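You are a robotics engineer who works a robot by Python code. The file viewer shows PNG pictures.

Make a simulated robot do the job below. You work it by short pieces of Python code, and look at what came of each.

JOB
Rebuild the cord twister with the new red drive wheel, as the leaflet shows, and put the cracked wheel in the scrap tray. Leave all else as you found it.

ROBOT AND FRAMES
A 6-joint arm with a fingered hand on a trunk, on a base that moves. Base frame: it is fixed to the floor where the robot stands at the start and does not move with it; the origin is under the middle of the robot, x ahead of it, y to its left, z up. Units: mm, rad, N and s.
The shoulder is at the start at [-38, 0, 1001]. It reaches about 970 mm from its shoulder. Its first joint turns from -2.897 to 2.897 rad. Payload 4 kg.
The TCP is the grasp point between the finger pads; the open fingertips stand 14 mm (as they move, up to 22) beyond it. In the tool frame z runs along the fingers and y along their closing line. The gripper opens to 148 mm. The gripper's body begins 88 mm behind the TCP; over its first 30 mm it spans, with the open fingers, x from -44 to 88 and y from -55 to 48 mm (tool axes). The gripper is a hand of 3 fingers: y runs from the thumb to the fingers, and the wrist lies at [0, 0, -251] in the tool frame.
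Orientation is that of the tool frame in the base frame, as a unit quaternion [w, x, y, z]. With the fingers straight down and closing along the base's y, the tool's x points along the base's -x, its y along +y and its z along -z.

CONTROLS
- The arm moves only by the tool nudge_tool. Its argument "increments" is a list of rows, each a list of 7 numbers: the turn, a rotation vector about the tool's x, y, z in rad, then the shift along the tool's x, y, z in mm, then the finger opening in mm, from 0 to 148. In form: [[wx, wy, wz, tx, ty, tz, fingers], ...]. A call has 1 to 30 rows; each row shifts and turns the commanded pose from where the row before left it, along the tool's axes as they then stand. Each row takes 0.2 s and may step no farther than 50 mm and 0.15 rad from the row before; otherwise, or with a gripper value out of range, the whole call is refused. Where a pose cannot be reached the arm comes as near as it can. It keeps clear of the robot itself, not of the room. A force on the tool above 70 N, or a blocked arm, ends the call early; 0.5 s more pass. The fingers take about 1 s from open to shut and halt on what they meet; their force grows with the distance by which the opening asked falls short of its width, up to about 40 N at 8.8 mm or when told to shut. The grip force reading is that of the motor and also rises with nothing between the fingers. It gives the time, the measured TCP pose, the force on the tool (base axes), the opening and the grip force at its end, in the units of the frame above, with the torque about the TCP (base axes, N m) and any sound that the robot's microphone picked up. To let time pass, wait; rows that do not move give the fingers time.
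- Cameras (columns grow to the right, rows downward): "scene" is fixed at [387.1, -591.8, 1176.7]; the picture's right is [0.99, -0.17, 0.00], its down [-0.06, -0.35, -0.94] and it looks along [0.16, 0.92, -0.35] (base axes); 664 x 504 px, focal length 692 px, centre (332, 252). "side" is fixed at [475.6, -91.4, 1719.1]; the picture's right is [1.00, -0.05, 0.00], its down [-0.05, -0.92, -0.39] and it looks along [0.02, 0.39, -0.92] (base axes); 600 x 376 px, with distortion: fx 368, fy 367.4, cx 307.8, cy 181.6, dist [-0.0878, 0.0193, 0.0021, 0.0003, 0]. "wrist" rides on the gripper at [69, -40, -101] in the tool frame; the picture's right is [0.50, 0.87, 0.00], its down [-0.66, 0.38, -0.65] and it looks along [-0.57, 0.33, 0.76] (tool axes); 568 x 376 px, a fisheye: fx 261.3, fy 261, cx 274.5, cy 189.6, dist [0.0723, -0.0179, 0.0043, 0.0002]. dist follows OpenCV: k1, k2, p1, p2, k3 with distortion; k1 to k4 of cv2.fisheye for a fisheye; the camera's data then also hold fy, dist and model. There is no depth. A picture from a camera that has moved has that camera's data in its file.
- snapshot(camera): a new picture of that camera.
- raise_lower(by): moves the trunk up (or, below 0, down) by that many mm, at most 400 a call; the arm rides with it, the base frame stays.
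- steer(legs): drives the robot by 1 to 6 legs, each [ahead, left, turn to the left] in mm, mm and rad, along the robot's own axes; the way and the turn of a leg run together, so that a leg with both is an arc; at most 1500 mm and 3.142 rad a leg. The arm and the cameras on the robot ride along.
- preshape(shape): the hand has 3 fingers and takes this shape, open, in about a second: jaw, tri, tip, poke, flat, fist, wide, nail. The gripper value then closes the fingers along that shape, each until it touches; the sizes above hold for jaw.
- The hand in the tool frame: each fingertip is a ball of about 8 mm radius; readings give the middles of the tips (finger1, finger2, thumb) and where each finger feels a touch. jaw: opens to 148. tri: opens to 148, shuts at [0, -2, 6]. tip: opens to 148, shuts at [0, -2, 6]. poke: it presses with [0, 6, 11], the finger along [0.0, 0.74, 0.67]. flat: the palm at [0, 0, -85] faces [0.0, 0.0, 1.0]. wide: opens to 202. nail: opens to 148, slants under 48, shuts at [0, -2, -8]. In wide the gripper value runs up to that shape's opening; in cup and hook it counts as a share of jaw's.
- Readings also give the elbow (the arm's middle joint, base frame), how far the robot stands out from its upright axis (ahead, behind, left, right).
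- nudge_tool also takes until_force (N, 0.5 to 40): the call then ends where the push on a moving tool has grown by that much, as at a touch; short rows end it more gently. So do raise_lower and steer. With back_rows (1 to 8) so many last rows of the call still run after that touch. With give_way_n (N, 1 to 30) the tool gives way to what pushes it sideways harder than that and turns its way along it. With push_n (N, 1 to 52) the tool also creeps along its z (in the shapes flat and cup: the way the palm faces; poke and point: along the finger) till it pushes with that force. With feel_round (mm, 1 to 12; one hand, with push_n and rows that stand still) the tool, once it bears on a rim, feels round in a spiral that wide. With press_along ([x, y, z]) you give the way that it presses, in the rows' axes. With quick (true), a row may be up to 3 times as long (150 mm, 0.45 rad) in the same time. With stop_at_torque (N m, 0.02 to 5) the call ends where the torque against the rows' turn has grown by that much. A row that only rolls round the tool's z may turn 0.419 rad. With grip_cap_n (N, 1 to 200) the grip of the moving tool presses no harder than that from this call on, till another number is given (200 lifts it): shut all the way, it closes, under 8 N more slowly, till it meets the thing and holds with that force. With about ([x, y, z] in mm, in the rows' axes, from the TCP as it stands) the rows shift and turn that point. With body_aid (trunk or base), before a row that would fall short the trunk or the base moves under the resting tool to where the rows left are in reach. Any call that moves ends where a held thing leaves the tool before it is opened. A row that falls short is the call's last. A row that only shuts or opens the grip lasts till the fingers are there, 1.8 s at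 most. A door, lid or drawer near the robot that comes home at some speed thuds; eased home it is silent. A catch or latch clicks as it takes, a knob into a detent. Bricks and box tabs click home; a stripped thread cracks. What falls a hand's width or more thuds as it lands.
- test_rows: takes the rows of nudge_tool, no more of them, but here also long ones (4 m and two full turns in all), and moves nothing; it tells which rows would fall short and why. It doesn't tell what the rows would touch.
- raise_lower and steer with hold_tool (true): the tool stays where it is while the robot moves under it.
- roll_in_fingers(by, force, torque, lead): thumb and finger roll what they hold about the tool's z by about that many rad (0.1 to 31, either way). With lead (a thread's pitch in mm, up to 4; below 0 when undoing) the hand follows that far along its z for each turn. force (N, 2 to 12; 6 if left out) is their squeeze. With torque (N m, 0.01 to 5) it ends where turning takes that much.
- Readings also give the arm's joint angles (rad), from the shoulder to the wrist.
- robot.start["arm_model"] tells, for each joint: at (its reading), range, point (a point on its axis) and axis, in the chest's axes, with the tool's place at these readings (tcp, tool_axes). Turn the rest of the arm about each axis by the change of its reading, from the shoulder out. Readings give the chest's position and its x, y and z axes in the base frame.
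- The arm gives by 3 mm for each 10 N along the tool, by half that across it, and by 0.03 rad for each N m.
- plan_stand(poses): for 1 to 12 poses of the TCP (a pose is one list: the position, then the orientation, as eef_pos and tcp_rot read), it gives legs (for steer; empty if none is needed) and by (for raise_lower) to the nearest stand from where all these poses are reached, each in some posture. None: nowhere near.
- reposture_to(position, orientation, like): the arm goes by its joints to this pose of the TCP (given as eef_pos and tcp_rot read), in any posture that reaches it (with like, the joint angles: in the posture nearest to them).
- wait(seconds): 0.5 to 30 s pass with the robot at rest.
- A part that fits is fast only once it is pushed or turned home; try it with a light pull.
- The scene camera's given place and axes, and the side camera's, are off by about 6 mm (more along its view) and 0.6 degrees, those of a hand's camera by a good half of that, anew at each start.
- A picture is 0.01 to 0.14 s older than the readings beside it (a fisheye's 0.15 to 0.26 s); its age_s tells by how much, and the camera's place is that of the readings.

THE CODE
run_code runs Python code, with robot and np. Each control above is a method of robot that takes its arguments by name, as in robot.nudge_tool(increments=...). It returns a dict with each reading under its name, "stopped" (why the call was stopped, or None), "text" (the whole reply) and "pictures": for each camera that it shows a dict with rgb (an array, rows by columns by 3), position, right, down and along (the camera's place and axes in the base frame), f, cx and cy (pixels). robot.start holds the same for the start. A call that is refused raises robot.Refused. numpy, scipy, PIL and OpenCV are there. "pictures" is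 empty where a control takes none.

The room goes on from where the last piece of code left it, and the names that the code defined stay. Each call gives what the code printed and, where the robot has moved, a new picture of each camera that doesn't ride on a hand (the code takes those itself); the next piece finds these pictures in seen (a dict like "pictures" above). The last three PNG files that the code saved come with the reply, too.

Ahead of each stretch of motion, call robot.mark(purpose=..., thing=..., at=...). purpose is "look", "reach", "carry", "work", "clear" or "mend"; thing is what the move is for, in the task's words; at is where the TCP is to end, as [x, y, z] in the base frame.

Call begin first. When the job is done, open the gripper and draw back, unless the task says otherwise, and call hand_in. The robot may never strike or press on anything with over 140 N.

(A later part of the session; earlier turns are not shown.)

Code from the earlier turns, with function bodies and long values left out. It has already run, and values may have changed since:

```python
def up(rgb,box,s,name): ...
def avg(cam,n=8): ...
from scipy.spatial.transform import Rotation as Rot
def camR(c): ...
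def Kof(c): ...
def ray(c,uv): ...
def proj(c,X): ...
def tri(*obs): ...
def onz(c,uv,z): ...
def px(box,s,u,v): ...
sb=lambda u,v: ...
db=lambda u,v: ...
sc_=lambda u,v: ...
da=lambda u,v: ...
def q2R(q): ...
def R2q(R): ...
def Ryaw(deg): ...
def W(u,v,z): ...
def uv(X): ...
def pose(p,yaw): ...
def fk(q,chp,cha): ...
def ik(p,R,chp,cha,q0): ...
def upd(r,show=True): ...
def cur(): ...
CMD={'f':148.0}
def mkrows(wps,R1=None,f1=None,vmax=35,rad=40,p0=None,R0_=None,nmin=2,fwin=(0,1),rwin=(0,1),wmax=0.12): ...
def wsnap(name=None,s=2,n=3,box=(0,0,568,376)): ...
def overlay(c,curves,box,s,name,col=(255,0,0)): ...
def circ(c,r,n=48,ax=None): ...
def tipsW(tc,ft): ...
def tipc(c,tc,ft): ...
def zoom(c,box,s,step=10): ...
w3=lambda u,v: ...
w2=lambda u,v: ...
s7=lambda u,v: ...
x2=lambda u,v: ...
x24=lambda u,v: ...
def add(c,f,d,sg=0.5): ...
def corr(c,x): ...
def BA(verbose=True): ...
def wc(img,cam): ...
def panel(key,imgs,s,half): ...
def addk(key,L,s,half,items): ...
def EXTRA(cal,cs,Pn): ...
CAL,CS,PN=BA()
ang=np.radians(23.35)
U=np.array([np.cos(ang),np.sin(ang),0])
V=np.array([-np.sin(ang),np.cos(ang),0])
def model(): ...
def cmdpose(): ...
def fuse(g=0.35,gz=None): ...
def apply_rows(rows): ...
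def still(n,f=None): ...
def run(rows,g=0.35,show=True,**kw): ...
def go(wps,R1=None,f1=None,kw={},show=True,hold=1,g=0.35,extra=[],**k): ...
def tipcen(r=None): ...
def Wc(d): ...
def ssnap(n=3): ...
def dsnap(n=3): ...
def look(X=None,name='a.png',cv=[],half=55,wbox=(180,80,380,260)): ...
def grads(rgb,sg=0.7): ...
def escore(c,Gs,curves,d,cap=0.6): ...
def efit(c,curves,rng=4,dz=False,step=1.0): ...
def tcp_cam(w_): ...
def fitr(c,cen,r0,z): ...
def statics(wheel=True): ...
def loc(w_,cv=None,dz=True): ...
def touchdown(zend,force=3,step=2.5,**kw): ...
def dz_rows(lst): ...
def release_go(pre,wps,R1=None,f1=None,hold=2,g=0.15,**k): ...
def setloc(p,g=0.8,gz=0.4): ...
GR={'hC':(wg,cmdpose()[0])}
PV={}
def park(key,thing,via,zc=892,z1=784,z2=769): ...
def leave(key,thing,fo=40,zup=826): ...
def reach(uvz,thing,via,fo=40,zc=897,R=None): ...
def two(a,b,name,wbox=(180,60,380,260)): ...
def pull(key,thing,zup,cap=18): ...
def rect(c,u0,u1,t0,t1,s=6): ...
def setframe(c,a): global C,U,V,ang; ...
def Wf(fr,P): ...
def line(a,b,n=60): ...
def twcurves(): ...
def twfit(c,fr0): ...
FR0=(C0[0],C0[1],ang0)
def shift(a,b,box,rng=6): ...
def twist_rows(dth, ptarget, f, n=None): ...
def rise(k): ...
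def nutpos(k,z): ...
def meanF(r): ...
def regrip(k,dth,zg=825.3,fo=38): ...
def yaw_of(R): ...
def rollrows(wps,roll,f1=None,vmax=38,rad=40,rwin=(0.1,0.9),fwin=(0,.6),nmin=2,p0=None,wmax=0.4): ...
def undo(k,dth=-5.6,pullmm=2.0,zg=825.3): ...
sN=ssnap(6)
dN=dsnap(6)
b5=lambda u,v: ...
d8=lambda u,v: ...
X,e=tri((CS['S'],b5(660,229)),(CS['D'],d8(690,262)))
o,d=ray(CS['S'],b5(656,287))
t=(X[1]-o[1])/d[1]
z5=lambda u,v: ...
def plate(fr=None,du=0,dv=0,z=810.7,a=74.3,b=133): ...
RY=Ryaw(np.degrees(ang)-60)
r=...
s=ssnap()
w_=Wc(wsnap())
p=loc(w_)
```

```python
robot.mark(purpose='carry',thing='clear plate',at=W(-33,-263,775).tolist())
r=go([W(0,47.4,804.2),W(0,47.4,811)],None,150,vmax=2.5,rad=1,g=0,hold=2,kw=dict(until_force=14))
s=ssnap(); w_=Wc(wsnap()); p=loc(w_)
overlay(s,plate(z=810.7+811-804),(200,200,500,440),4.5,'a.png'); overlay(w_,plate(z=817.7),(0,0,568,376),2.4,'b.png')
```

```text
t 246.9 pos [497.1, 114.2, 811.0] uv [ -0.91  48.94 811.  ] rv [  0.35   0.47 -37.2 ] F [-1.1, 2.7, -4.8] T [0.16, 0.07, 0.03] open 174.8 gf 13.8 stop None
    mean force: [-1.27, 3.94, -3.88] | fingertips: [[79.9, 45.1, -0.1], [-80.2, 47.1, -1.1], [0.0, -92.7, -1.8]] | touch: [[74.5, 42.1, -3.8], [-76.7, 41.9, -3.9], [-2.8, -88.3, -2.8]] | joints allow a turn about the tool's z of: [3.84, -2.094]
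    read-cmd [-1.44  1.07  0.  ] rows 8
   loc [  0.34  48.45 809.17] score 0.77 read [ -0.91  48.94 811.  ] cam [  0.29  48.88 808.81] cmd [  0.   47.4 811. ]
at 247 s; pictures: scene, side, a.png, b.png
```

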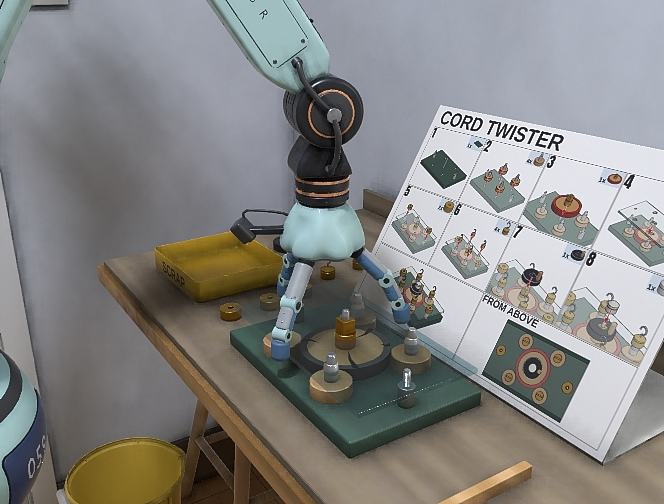

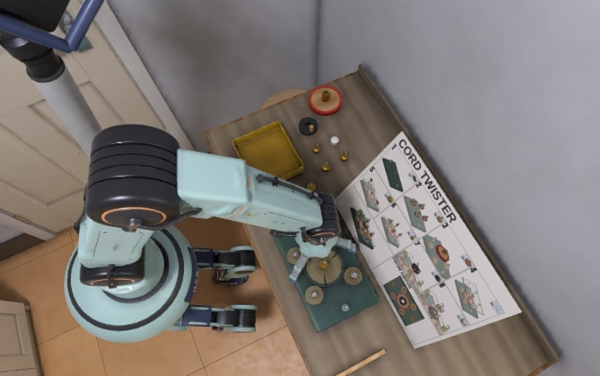

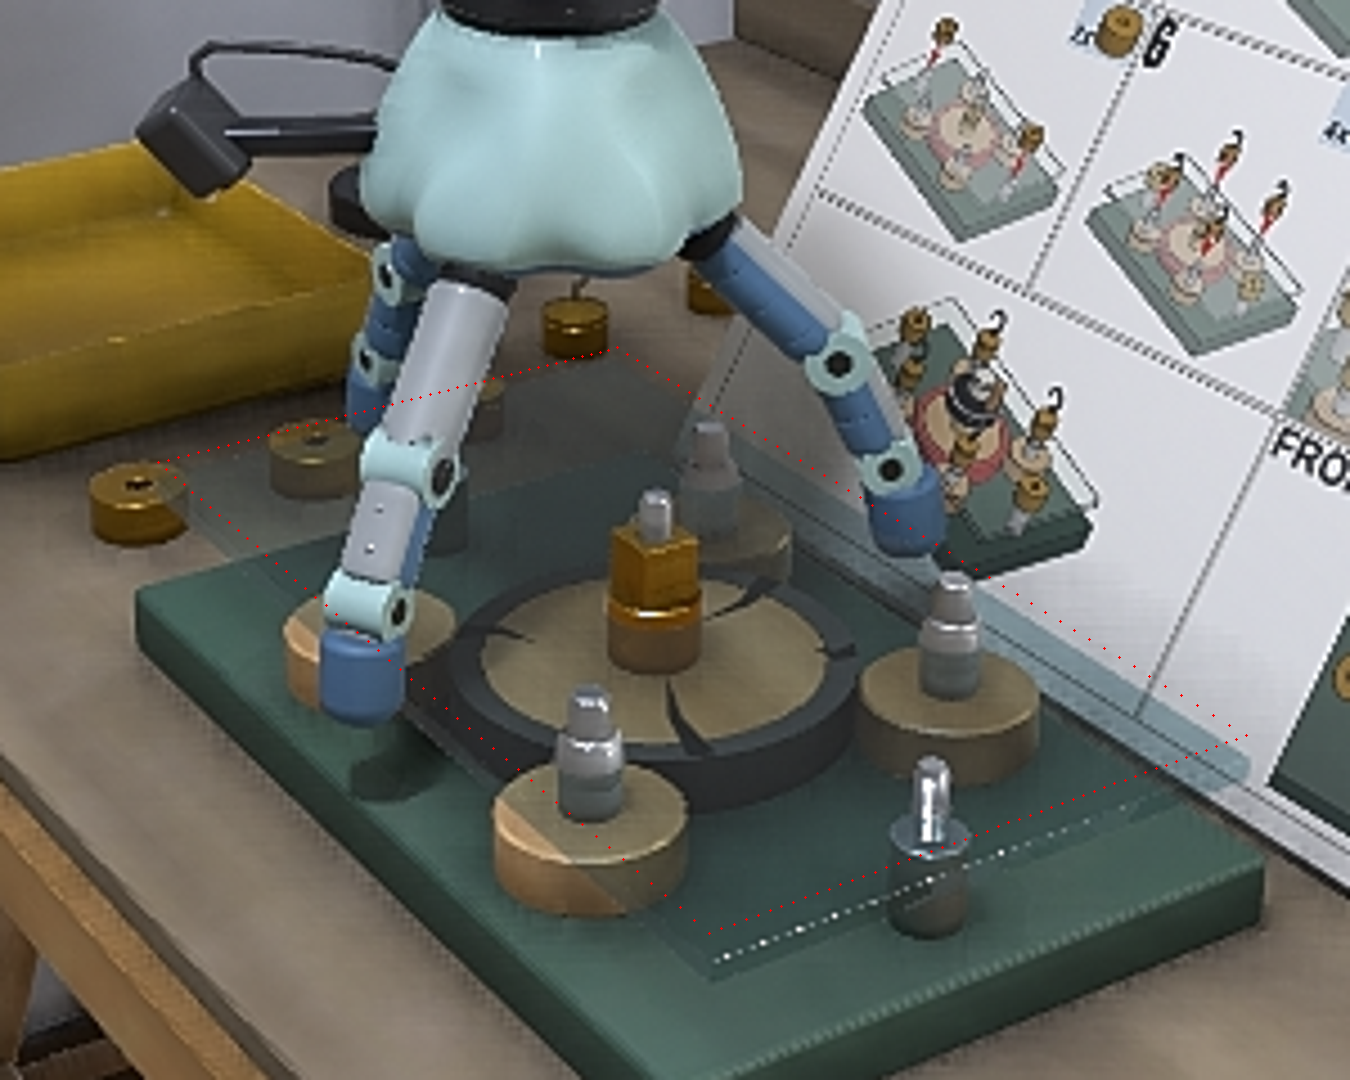

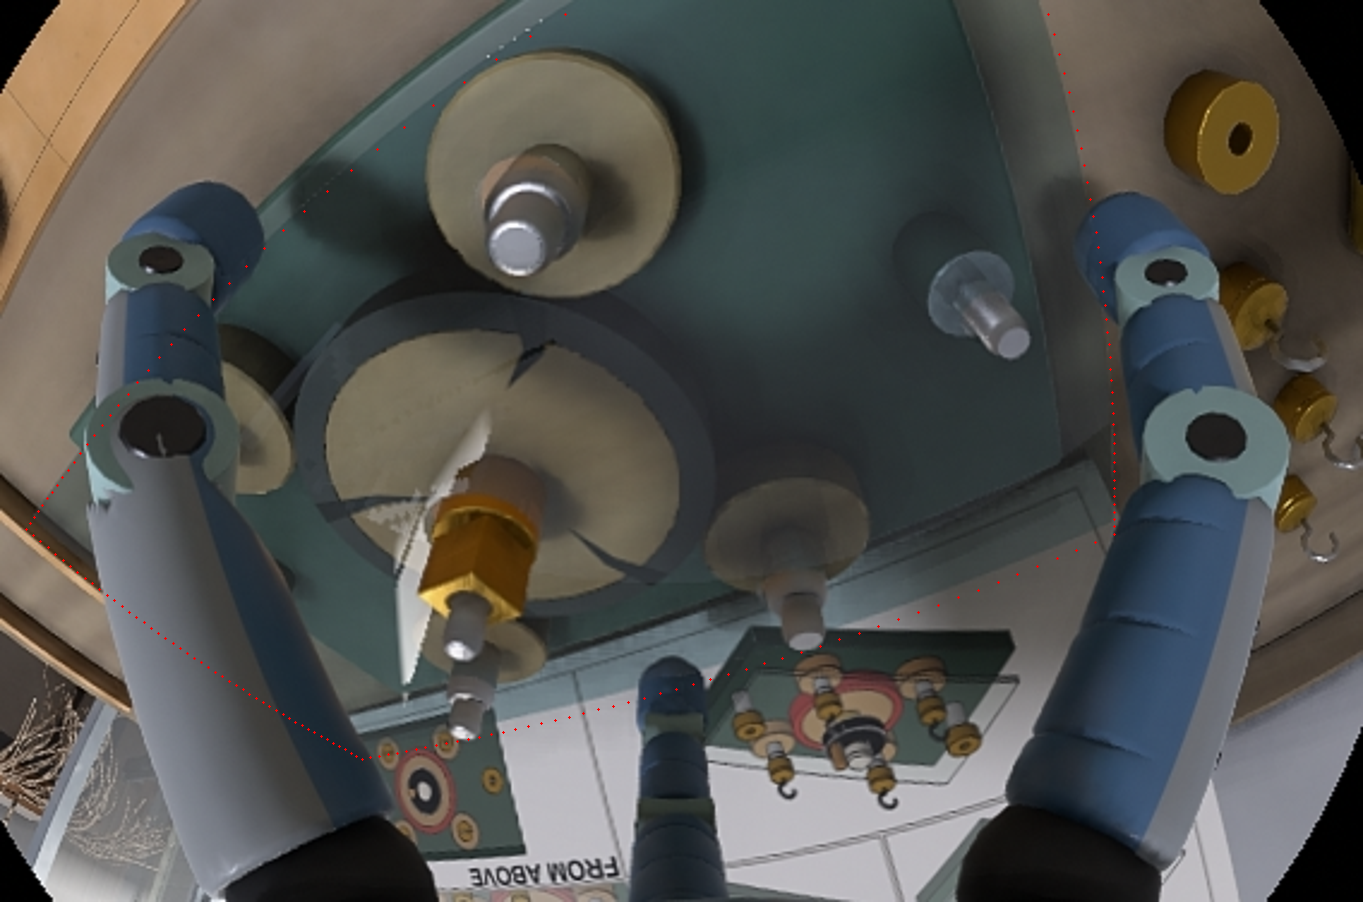

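```python
robot.mark(purpose='mend',thing='clear plate',at=W(0,48.5,800).tolist())
p_,R_=cmdpose()
rows,_=mkrows([W(0,47.6,804.5)],None,150,p0=p_,R0_=R_,vmax=3.5)
rows+=still(1,184)
r2,_=mkrows([W(-0.2,49,800.5)],None,184,p0=W(0,47.6,804.5),R0_=R_,vmax=3)
for x in r2: x[6]=184.
run(rows+r2+still(1,184),g=0)
r=run(still(1,178)+still(4,171),g=0,grip_cap_n=20); print(tipcen())
w_=Wc(wsnap()); p=loc(w_)
```

```text
t 248.9 pos [498.0, 114.4, 803.0] uv [ -0.    48.78 803.  ] rv [  0.     0.12 -37.2 ] F [0.2, -0.4, 0.2] T [-0.01, -0.01, -0.02] open 182.4 gf 0.2 stop None
    fingertips: [[85.9, 49.7, -5.7], [-86.0, 50.2, -5.5], [0.7, -99.9, -6.2]] | joints allow a turn about the tool's z of: [3.84, -2.094]
    read-cmd [ 0.27 -0.13  2.5 ] rows 6
t 250.3 pos [497.3, 115.9, 802.6] uv [ -0.07  50.43 802.6 ] rv [  0.12   0.   -37.45] F [-1.6, 0.9, 3.4] T [0.03, 0.02, -0.05] open 177.3 gf 20.2 stop None
    mean force: [-0.88, 1.03, 1.71] | fingertips: [[76.7, 44.3, 0.2], [-78.9, 47.2, -2.4], [-0.1, -93.8, -2.0]] | touch: [[72.5, 42.3, -6.8], [-76.2, 41.4, -7.3], [-2.2, -87.8, -6.2]] | joints allow a turn about the tool's z of: [3.84, -2.094]
    read-cmd [-0.43  1.37  2.1 ] rows 5
(array([-2.  , -2.34, 91.48]), array([ -1.11,  47.53, 803.99]))
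   loc [  0.67  49.71 802.62] score 0.75 read [ -0.07  50.43 802.6 ] cam [  1.34  49.11 801.38] cmd [ -0.2  49.  800.5]
at 250 s; pictures: scene, side
```

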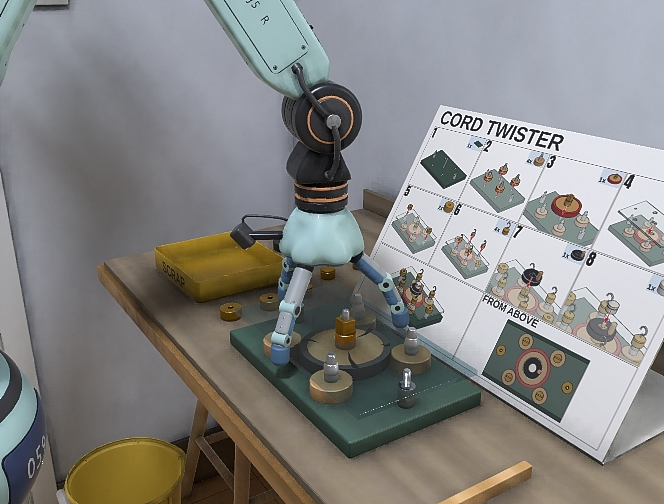

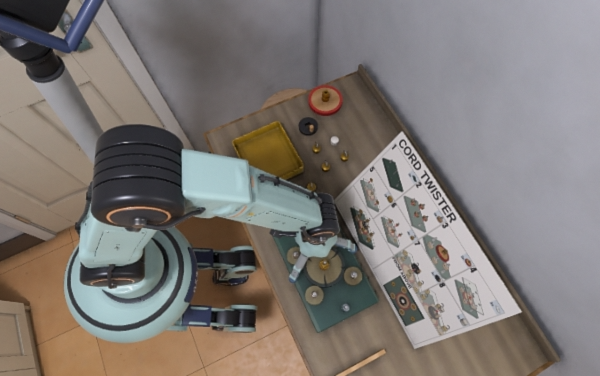

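```python
WPL0=w_
robot.mark(purpose='carry',thing='clear plate',at=W(-33,-260,773).tolist())
r=go([W(-0.3,49.4,809)],None,171,vmax=3,g=0,hold=2,kw=dict(until_force=14))
s=ssnap(); w_=Wc(wsnap()); p=loc(w_)
overlay(s,plate(z=810.7+7),(200,200,500,440),4.5,'a.png'); overlay(w_,plate(z=817.7),(0,0,568,376),2.4,'b.png')
```

```text
t 251.9 pos [496.8, 115.1, 808.9] uv [ -0.84  49.89 808.9 ] rv [  0.23   0.35 -37.2 ] F [0.1, 3.1, -3.9] T [0.13, 0.01, 0.11] open 176.4 gf 20.1 stop None
    mean force: [0.71, 3.9, -4.13] | fingertips: [[76.7, 44.3, 0.2], [-78.9, 47.2, -2.4], [-0.1, -93.8, -2.0]] | touch: [[72.3, 42.1, -5.5], [-75.7, 42.4, -6.1], [-1.3, -87.5, -5.1]] | joints allow a turn about the tool's z of: [3.84, -2.094]
    read-cmd [-0.69  0.24 -0.1 ] rows 7
   loc [  0.43  50.19 808.1 ] score 0.77 read [ -0.84  49.89 808.9 ] cam [ -1.34  50.76 807.2 ] cmd [ -0.3  49.4 809. ]
at 252 s; pictures: scene, side, a.png, b.png
```

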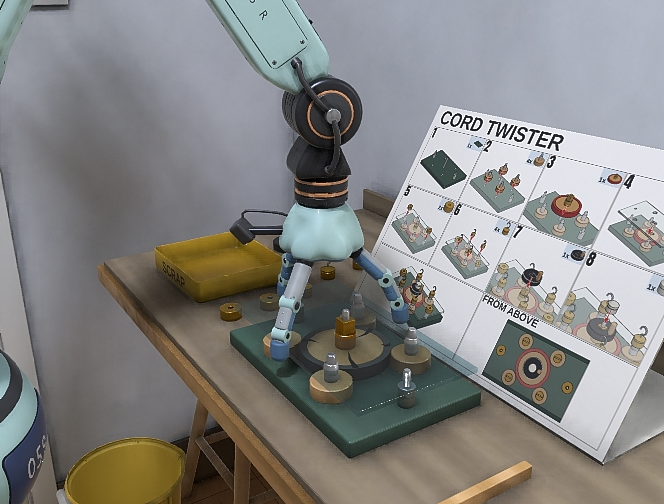

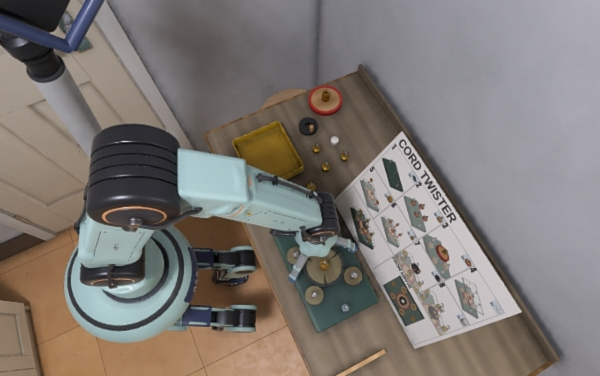

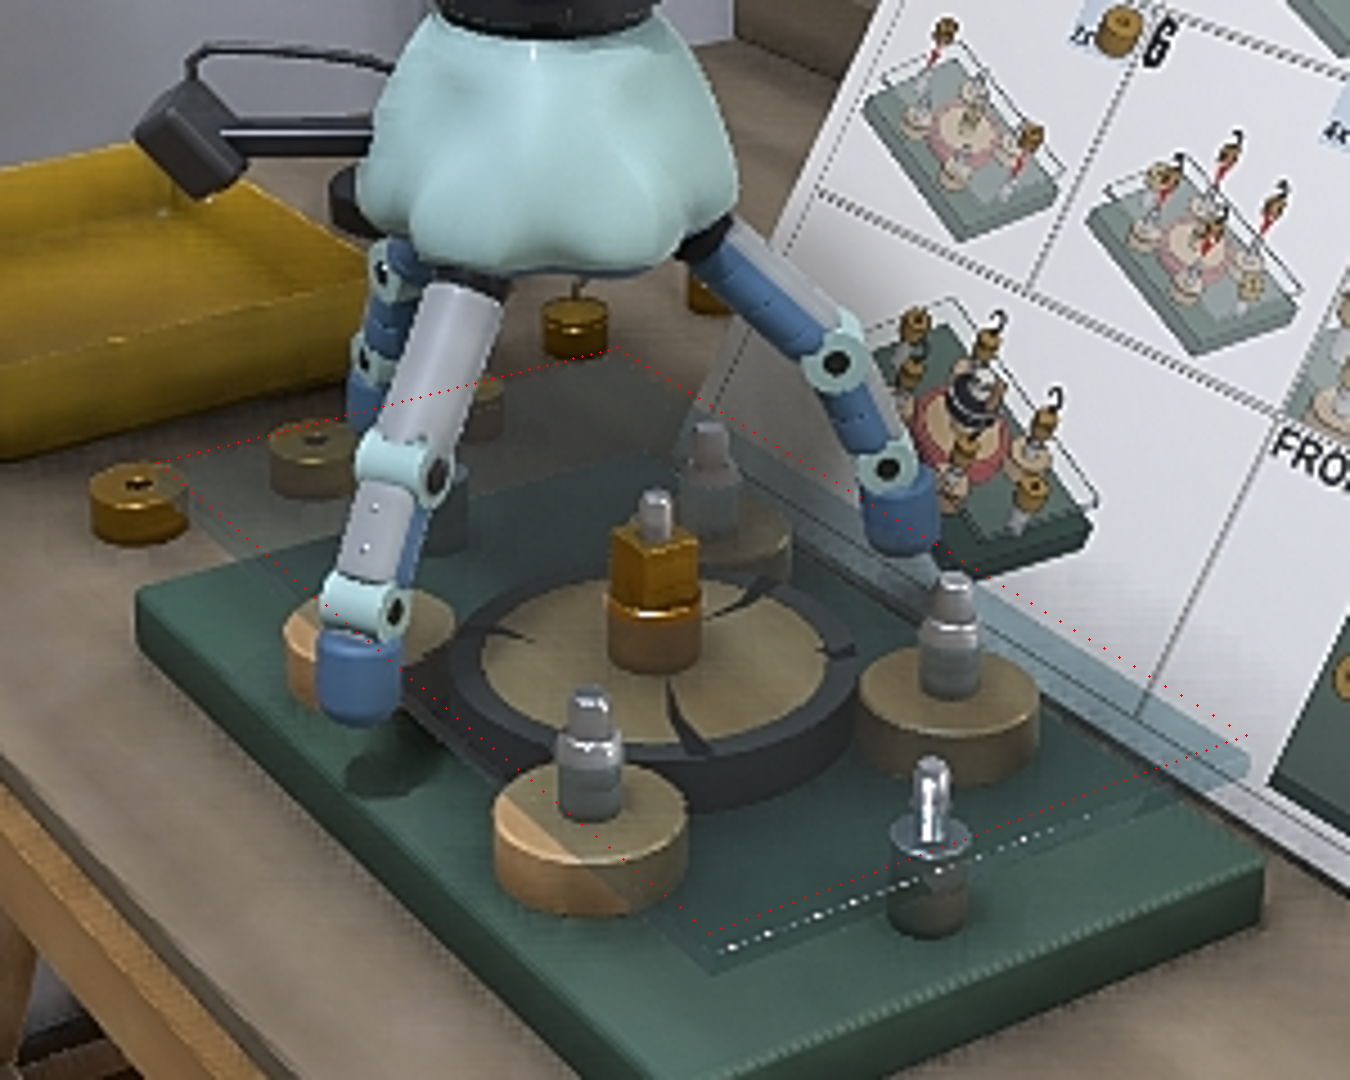

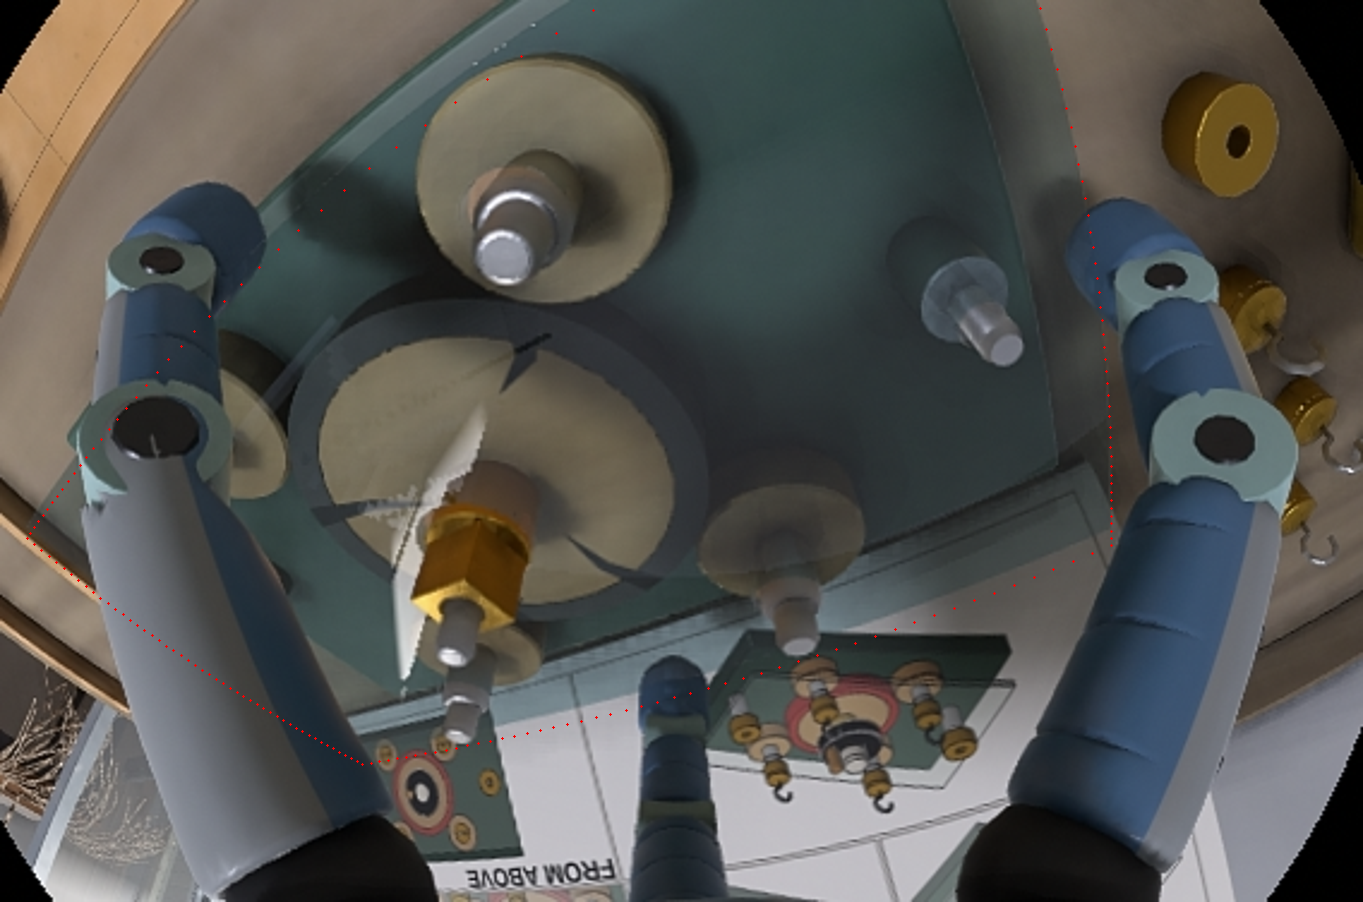

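```python
robot.mark(purpose='mend',thing='clear plate',at=W(0.2,52.5,800).tolist())
def fuv(r): f=meanF(r); return np.array([f@U,f@V,f[2]])
r=go([W(0,49.6,803),W(0.3,52.6,800)],None,171,vmax=2.5,rad=1.5,g=0,hold=4); print(fuv(r),tipcen())
w_=Wc(wsnap()); p=loc(w_); overlay(w_,plate(),(0,0,568,376),2.4,'b.png')
```

```text
t 254.4 pos [496.9, 117.1, 802.7] uv [  0.02  51.69 802.7 ] rv [  0.12   0.   -37.09] F [-2.9, 0.5, 6.1] T [0.0, -0.08, 0.12] open 167.4 gf 17.2 stop None
    mean force: [-0.99, -0.65, 6.54] | fingertips: [[76.3, 42.7, 0.2], [-81.1, 45.4, -1.3], [0.4, -94.1, -3.1]] | touch: [[70.8, 39.9, -5.9], [-77.2, 40.1, -7.3], [-2.4, -88.6, -7.4]] | joints allow a turn about the tool's z of: [3.665, -2.094]
    read-cmd [ 0.09 -0.94  2.7 ] rows 10
[-1.16 -0.22  6.54] (array([-3.2 , -2.65, 91.52]), array([ -0.66,  47.59, 804.09]))
   loc [  1.55  51.53 802.1 ] score 0.74 read [  0.02  51.69 802.7 ] cam [  1.18  51.2  801.71] cmd [  0.3  52.6 800. ]
at 254 s; pictures: scene, side, b.png
```

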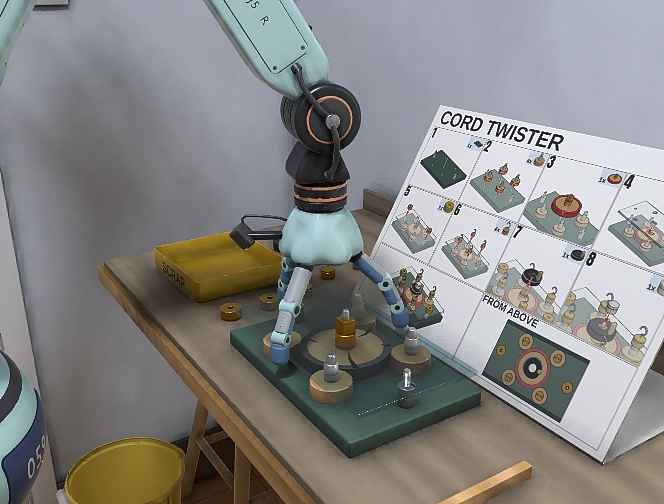

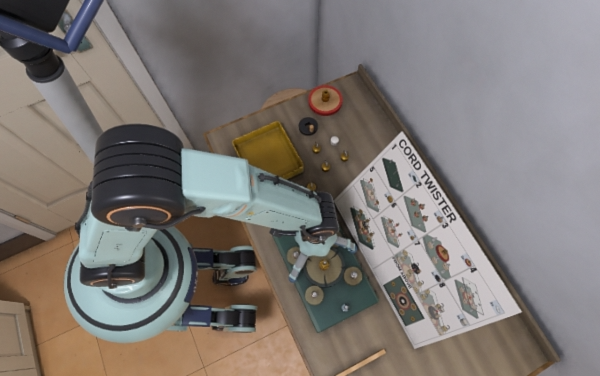

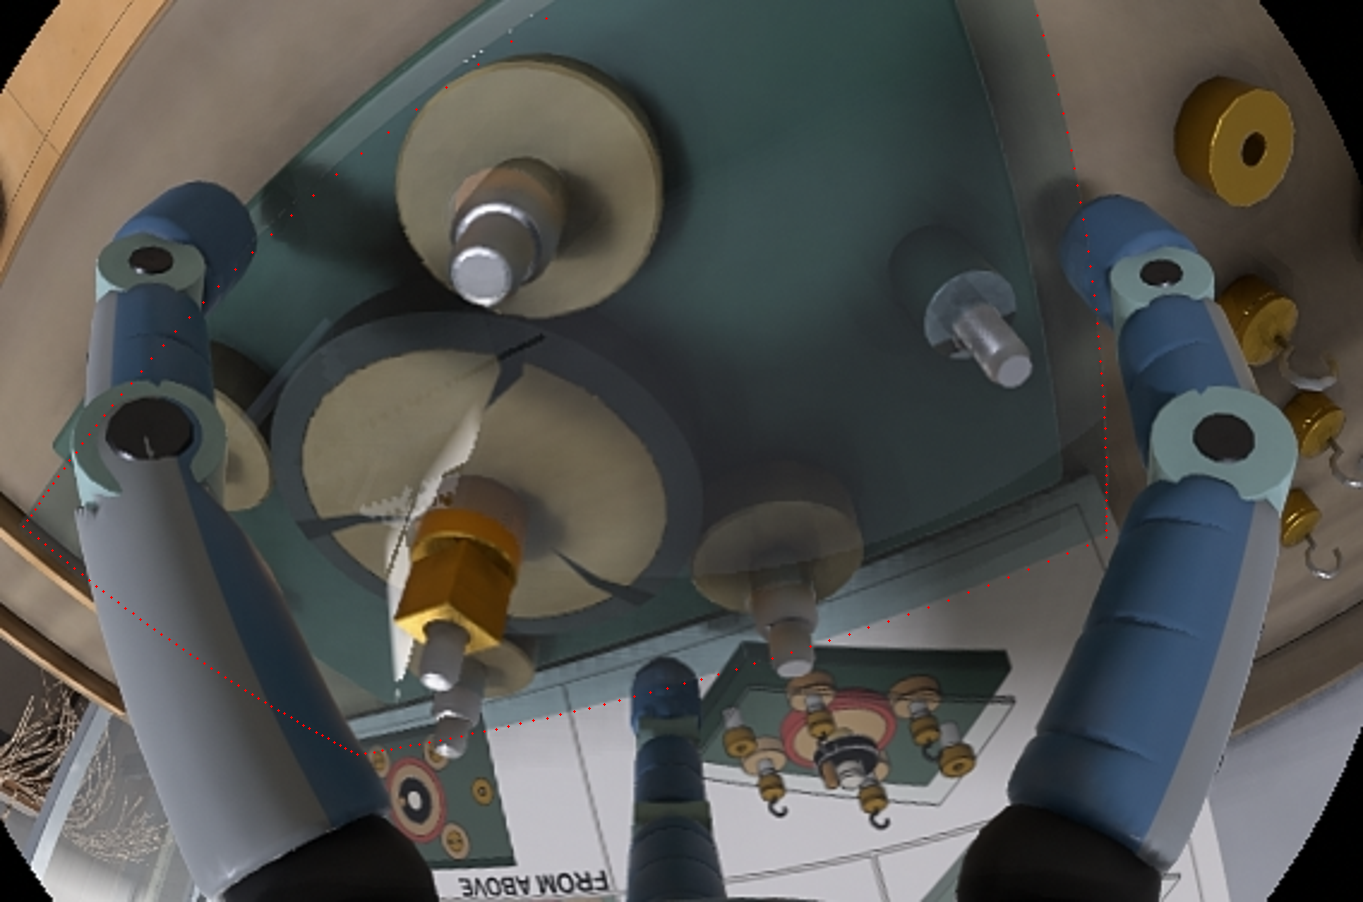

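```python
robot.mark(purpose='carry',thing='clear plate',at=W(-33,-257,773).tolist())
r=go([W(0.3,53.2,813)],None,171,vmax=3.5,g=0,hold=3,kw=dict(until_force=16)); print(fuv(r),tipcen())
s=ssnap(); w_=Wc(wsnap()); p=loc(w_)
overlay(s,plate(z=810.7+9),(200,200,500,440),4.5,'a.png'); overlay(w_,plate(z=819.7),(0,0,568,376),2.4,'b.png')
```

```text
t 256.7 pos [496.6, 120.1, 812.2] uv [  0.91  54.58 812.2 ] rv [  0.23   0.35 -37.2 ] F [-0.4, -1.9, -3.8] T [0.23, 0.07, -0.02] open 175.6 gf 19.7 stop None
    mean force: [0.93, -2.06, -3.3] | fingertips: [[76.3, 42.7, 0.2], [-79.1, 46.1, -1.7], [0.0, -92.4, -2.3]] | touch: [[71.3, 39.6, -4.5], [-76.7, 40.8, -5.5], [-1.8, -88.8, -5.3]] | joints allow a turn about the tool's z of: [3.665, -2.094]
    read-cmd [ 0.03  1.5  -0.8 ] rows 9
[ 0.06 -2.26 -3.3 ] (array([-2.41, -1.94, 90.49]), array([  0.44,  51.51, 813.45]))
   loc [  2.    53.39 811.79] score 0.78 read [  0.91  54.58 812.2 ] cam [  0.47  52.5  811.96] cmd [  0.3  53.2 813. ]
at 257 s; pictures: scene, side, a.png, b.png
```

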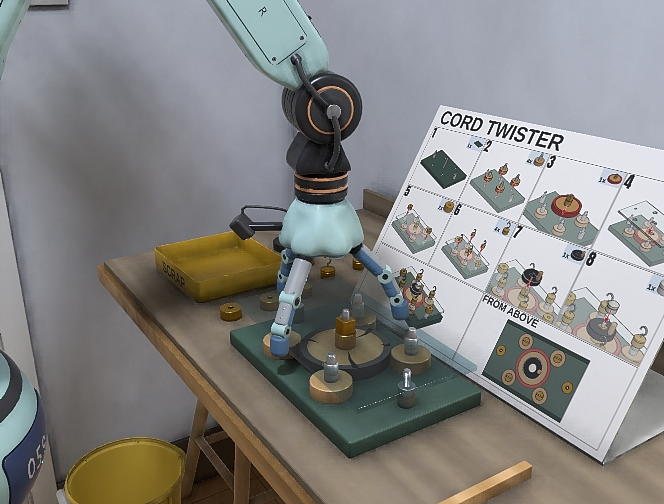

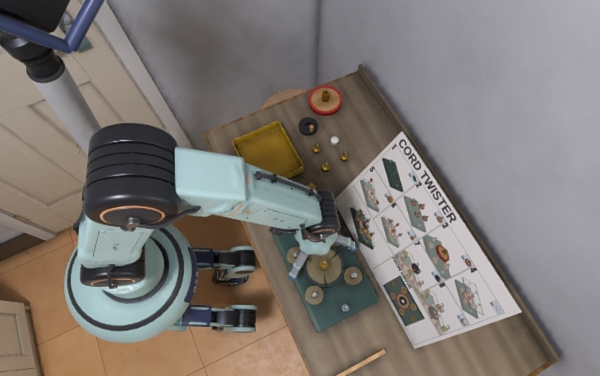

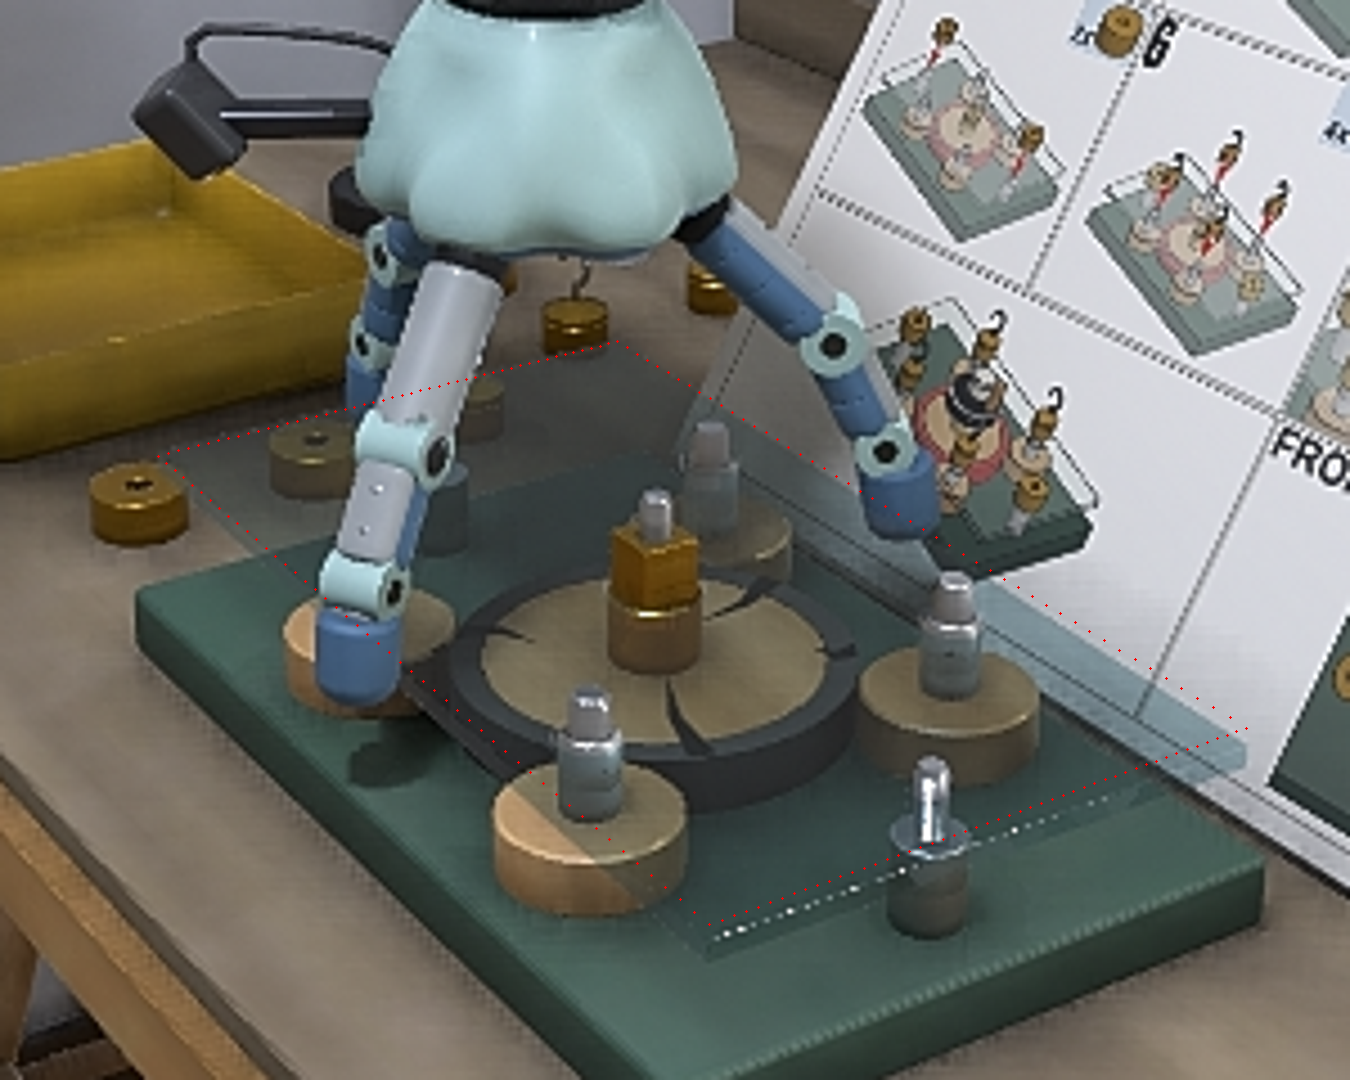

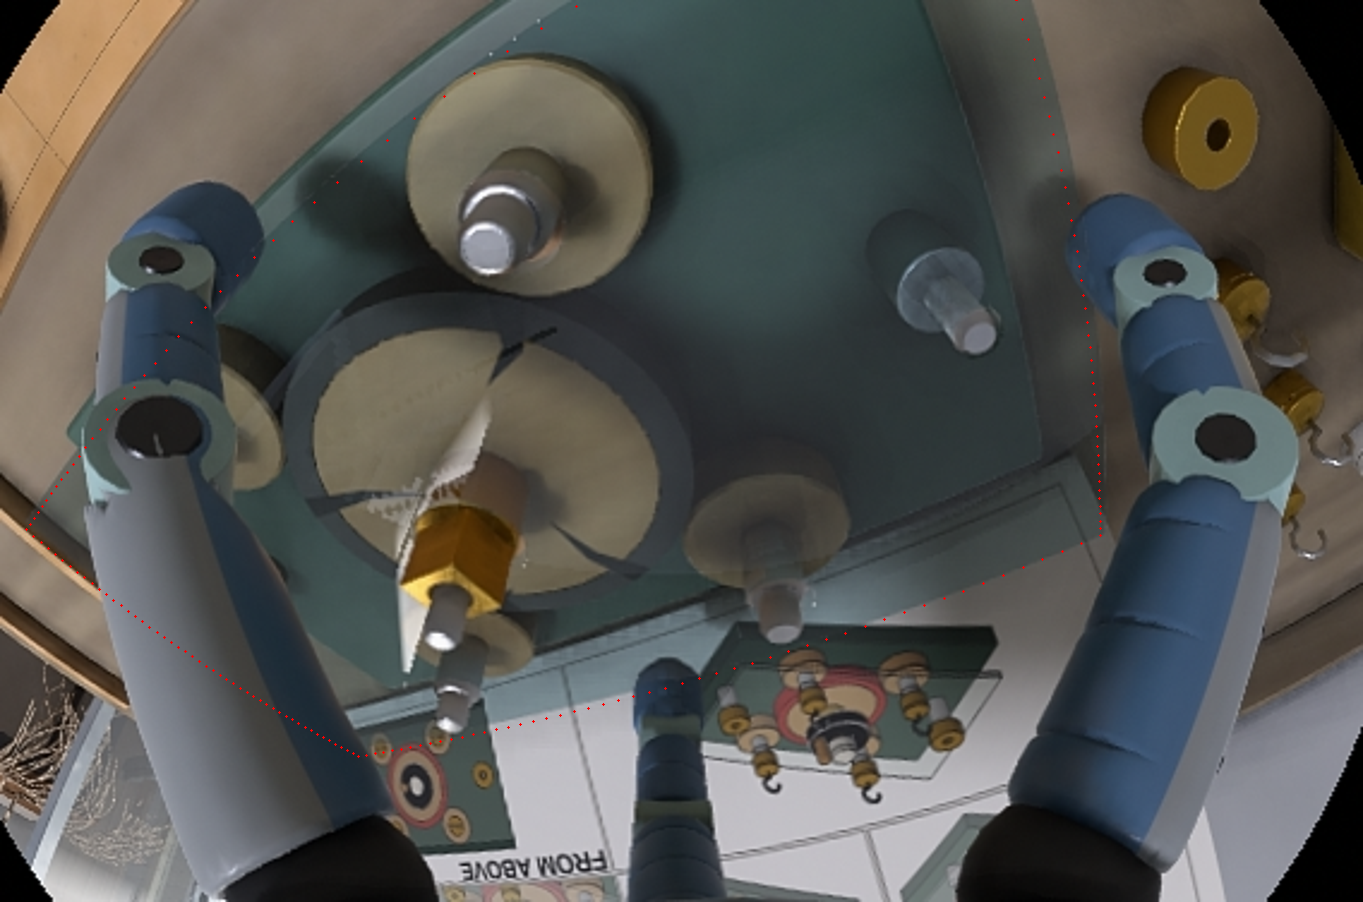

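```python
RPL=Rot.from_rotvec(-np.radians(0.5)*U).as_matrix()@RY
r=go([W(0.2,52.3,816),W(0.2,52.3,858)],RPL,171,vmax=4.5,rad=2,g=0,hold=3,rwin=(0,.2),kw=dict(until_force=6)); print(fuv(r),tipcen())
s=ssnap(); w_=Wc(wsnap()); p=loc(w_); WPL1=w_; SPL1=s
overlay(s,plate(z=810.7+54),(200,160,500,440),4.5,'a.png'); overlay(w_,plate(z=864.7),(0,0,568,376),2.4,'b.png')
```

```text
t 260.2 pos [495.3, 116.8, 859.0] uv [ -1.57  52.04 859.  ] rv [ -0.35   0.   -37.2 ] F [0.6, 0.0, -1.6] T [0.1, 0.04, -0.03] open 176.7 gf 18.4 stop None
    mean force: [0.04, 0.05, -2.53] | fingertips: [[78.8, 45.2, -1.2], [-79.1, 46.1, -1.7], [0.0, -92.4, -2.3]] | touch: [[71.1, 40.5, -7.3], [-76.8, 41.9, -4.1], [-2.3, -88.3, -4.3]] | joints allow a turn about the tool's z of: [3.665, -2.094]
    read-cmd [-1.53 -0.93  1.  ] rows 15
[ 0.06  0.03 -2.53] (array([-0.41, -0.8 , 91.6 ]), array([ -2.05,  51.28, 860.74]))
   loc [  0.5   51.63 857.44] score 0.9 read [ -1.57  52.04 859.  ] cam [ -0.38  52.21 856.83] cmd [  0.2  52.3 858. ]
at 260 s; pictures: scene, side, a.png, b.png
```

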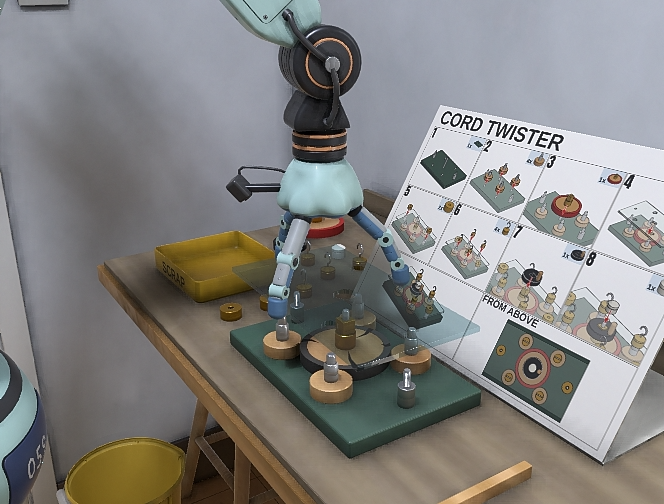

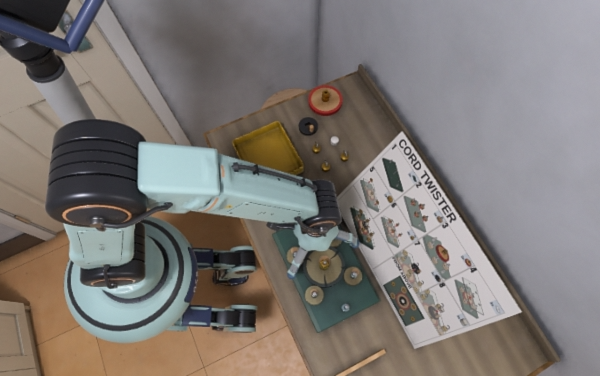

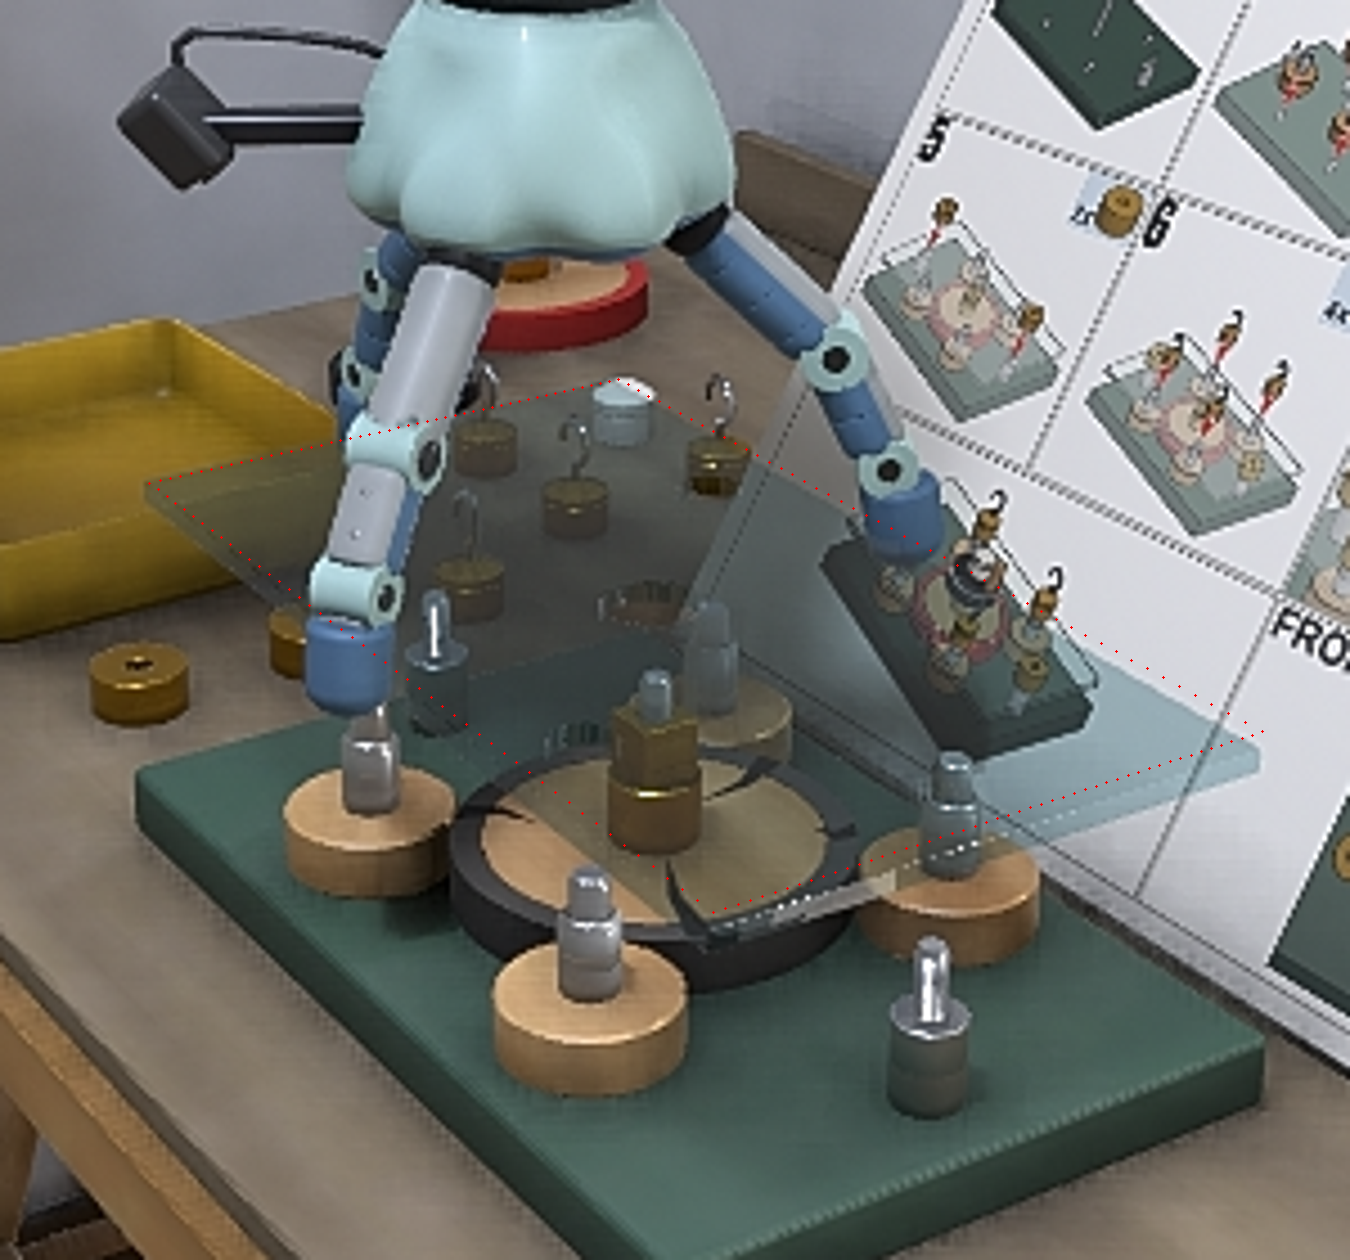

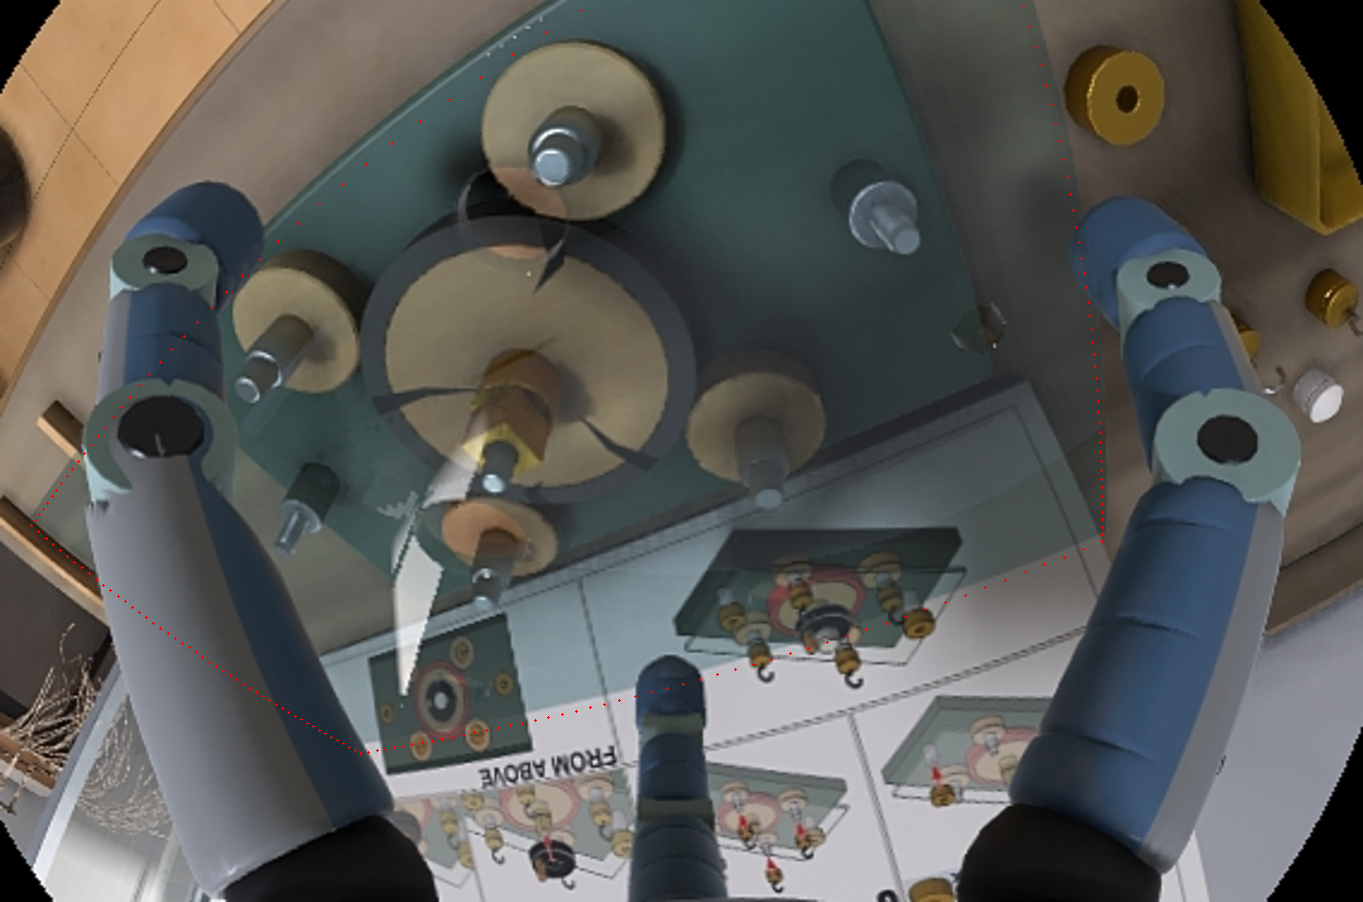

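```python
RPL=Rot.from_rotvec(-np.radians(1.1)*U).as_matrix()@Ryaw(-36.9)
PLP=(-33,-258)
r=go([W(0,40,867),W(*PLP,867),W(*PLP,786)],RPL,171,vmax=26,rad=[8,45],g=0,hold=0); print(fuv(r),tipcen())
if not r['stopped']:
    r=touchdown(769,force=4,step=2.2); print(fuv(r))
s=ssnap(); w_=Wc(wsnap('b.png',2.4)); WPL2=w_
```

```text
t 264.1 pos [586.5, -181.5, 785.2] uv [ -32.66 -258.34  785.2 ] rv [ -0.47  -0.58 -37.09] F [0.9, 0.3, -3.2] T [0.15, 0.05, -0.01] open 175.7 gf 13.5 stop None
    fingertips: [[78.8, 45.2, -1.2], [-80.7, 46.6, -1.8], [0.0, -92.4, -2.3]] | touch: [[70.9, 40.8, -7.0], [-77.2, 41.9, -2.0], [-2.0, -88.8, -2.7]] | joints allow a turn about the tool's z of: [4.363, -1.396]
    read-cmd [ 0.45 -0.18 -0.8 ] rows 17
[ 0.95 -0.07 -3.2 ] (array([-1.36, -0.26, 92.15]), array([ -32.2 , -259.62,  786.98]))
t 265.8 pos [585.9, -180.5, 777.3] uv [ -32.82 -257.19  777.3 ] rv [ -0.47  -0.7  -37.2 ] F [-0.1, 0.3, -0.7] T [0.13, -0.03, 0.0] open 175.0 gf 11.9 stop stopped in row 6: the force on the tool changed by as much as was asked; the commanded pose now lies on the row's line, as far along as the tool got
    fingertips: [[76.5, 43.4, 1.7], [-80.8, 45.8, -1.6], [-0.3, -93.4, -2.4]] | touch: [[69.5, 40.7, -5.1], [-76.4, 40.4, -3.0], [-3.0, -88.9, -4.3]] | joints allow a turn about the tool's z of: [4.363, -1.396] | stopped in row 6: the force on the tool changed by as much as was asked; the commanded pose now lies on the row's line, as far along as the tool got
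[ 0.02  0.32 -0.7 ]
at 266 s; pictures: scene, side, b.png
```

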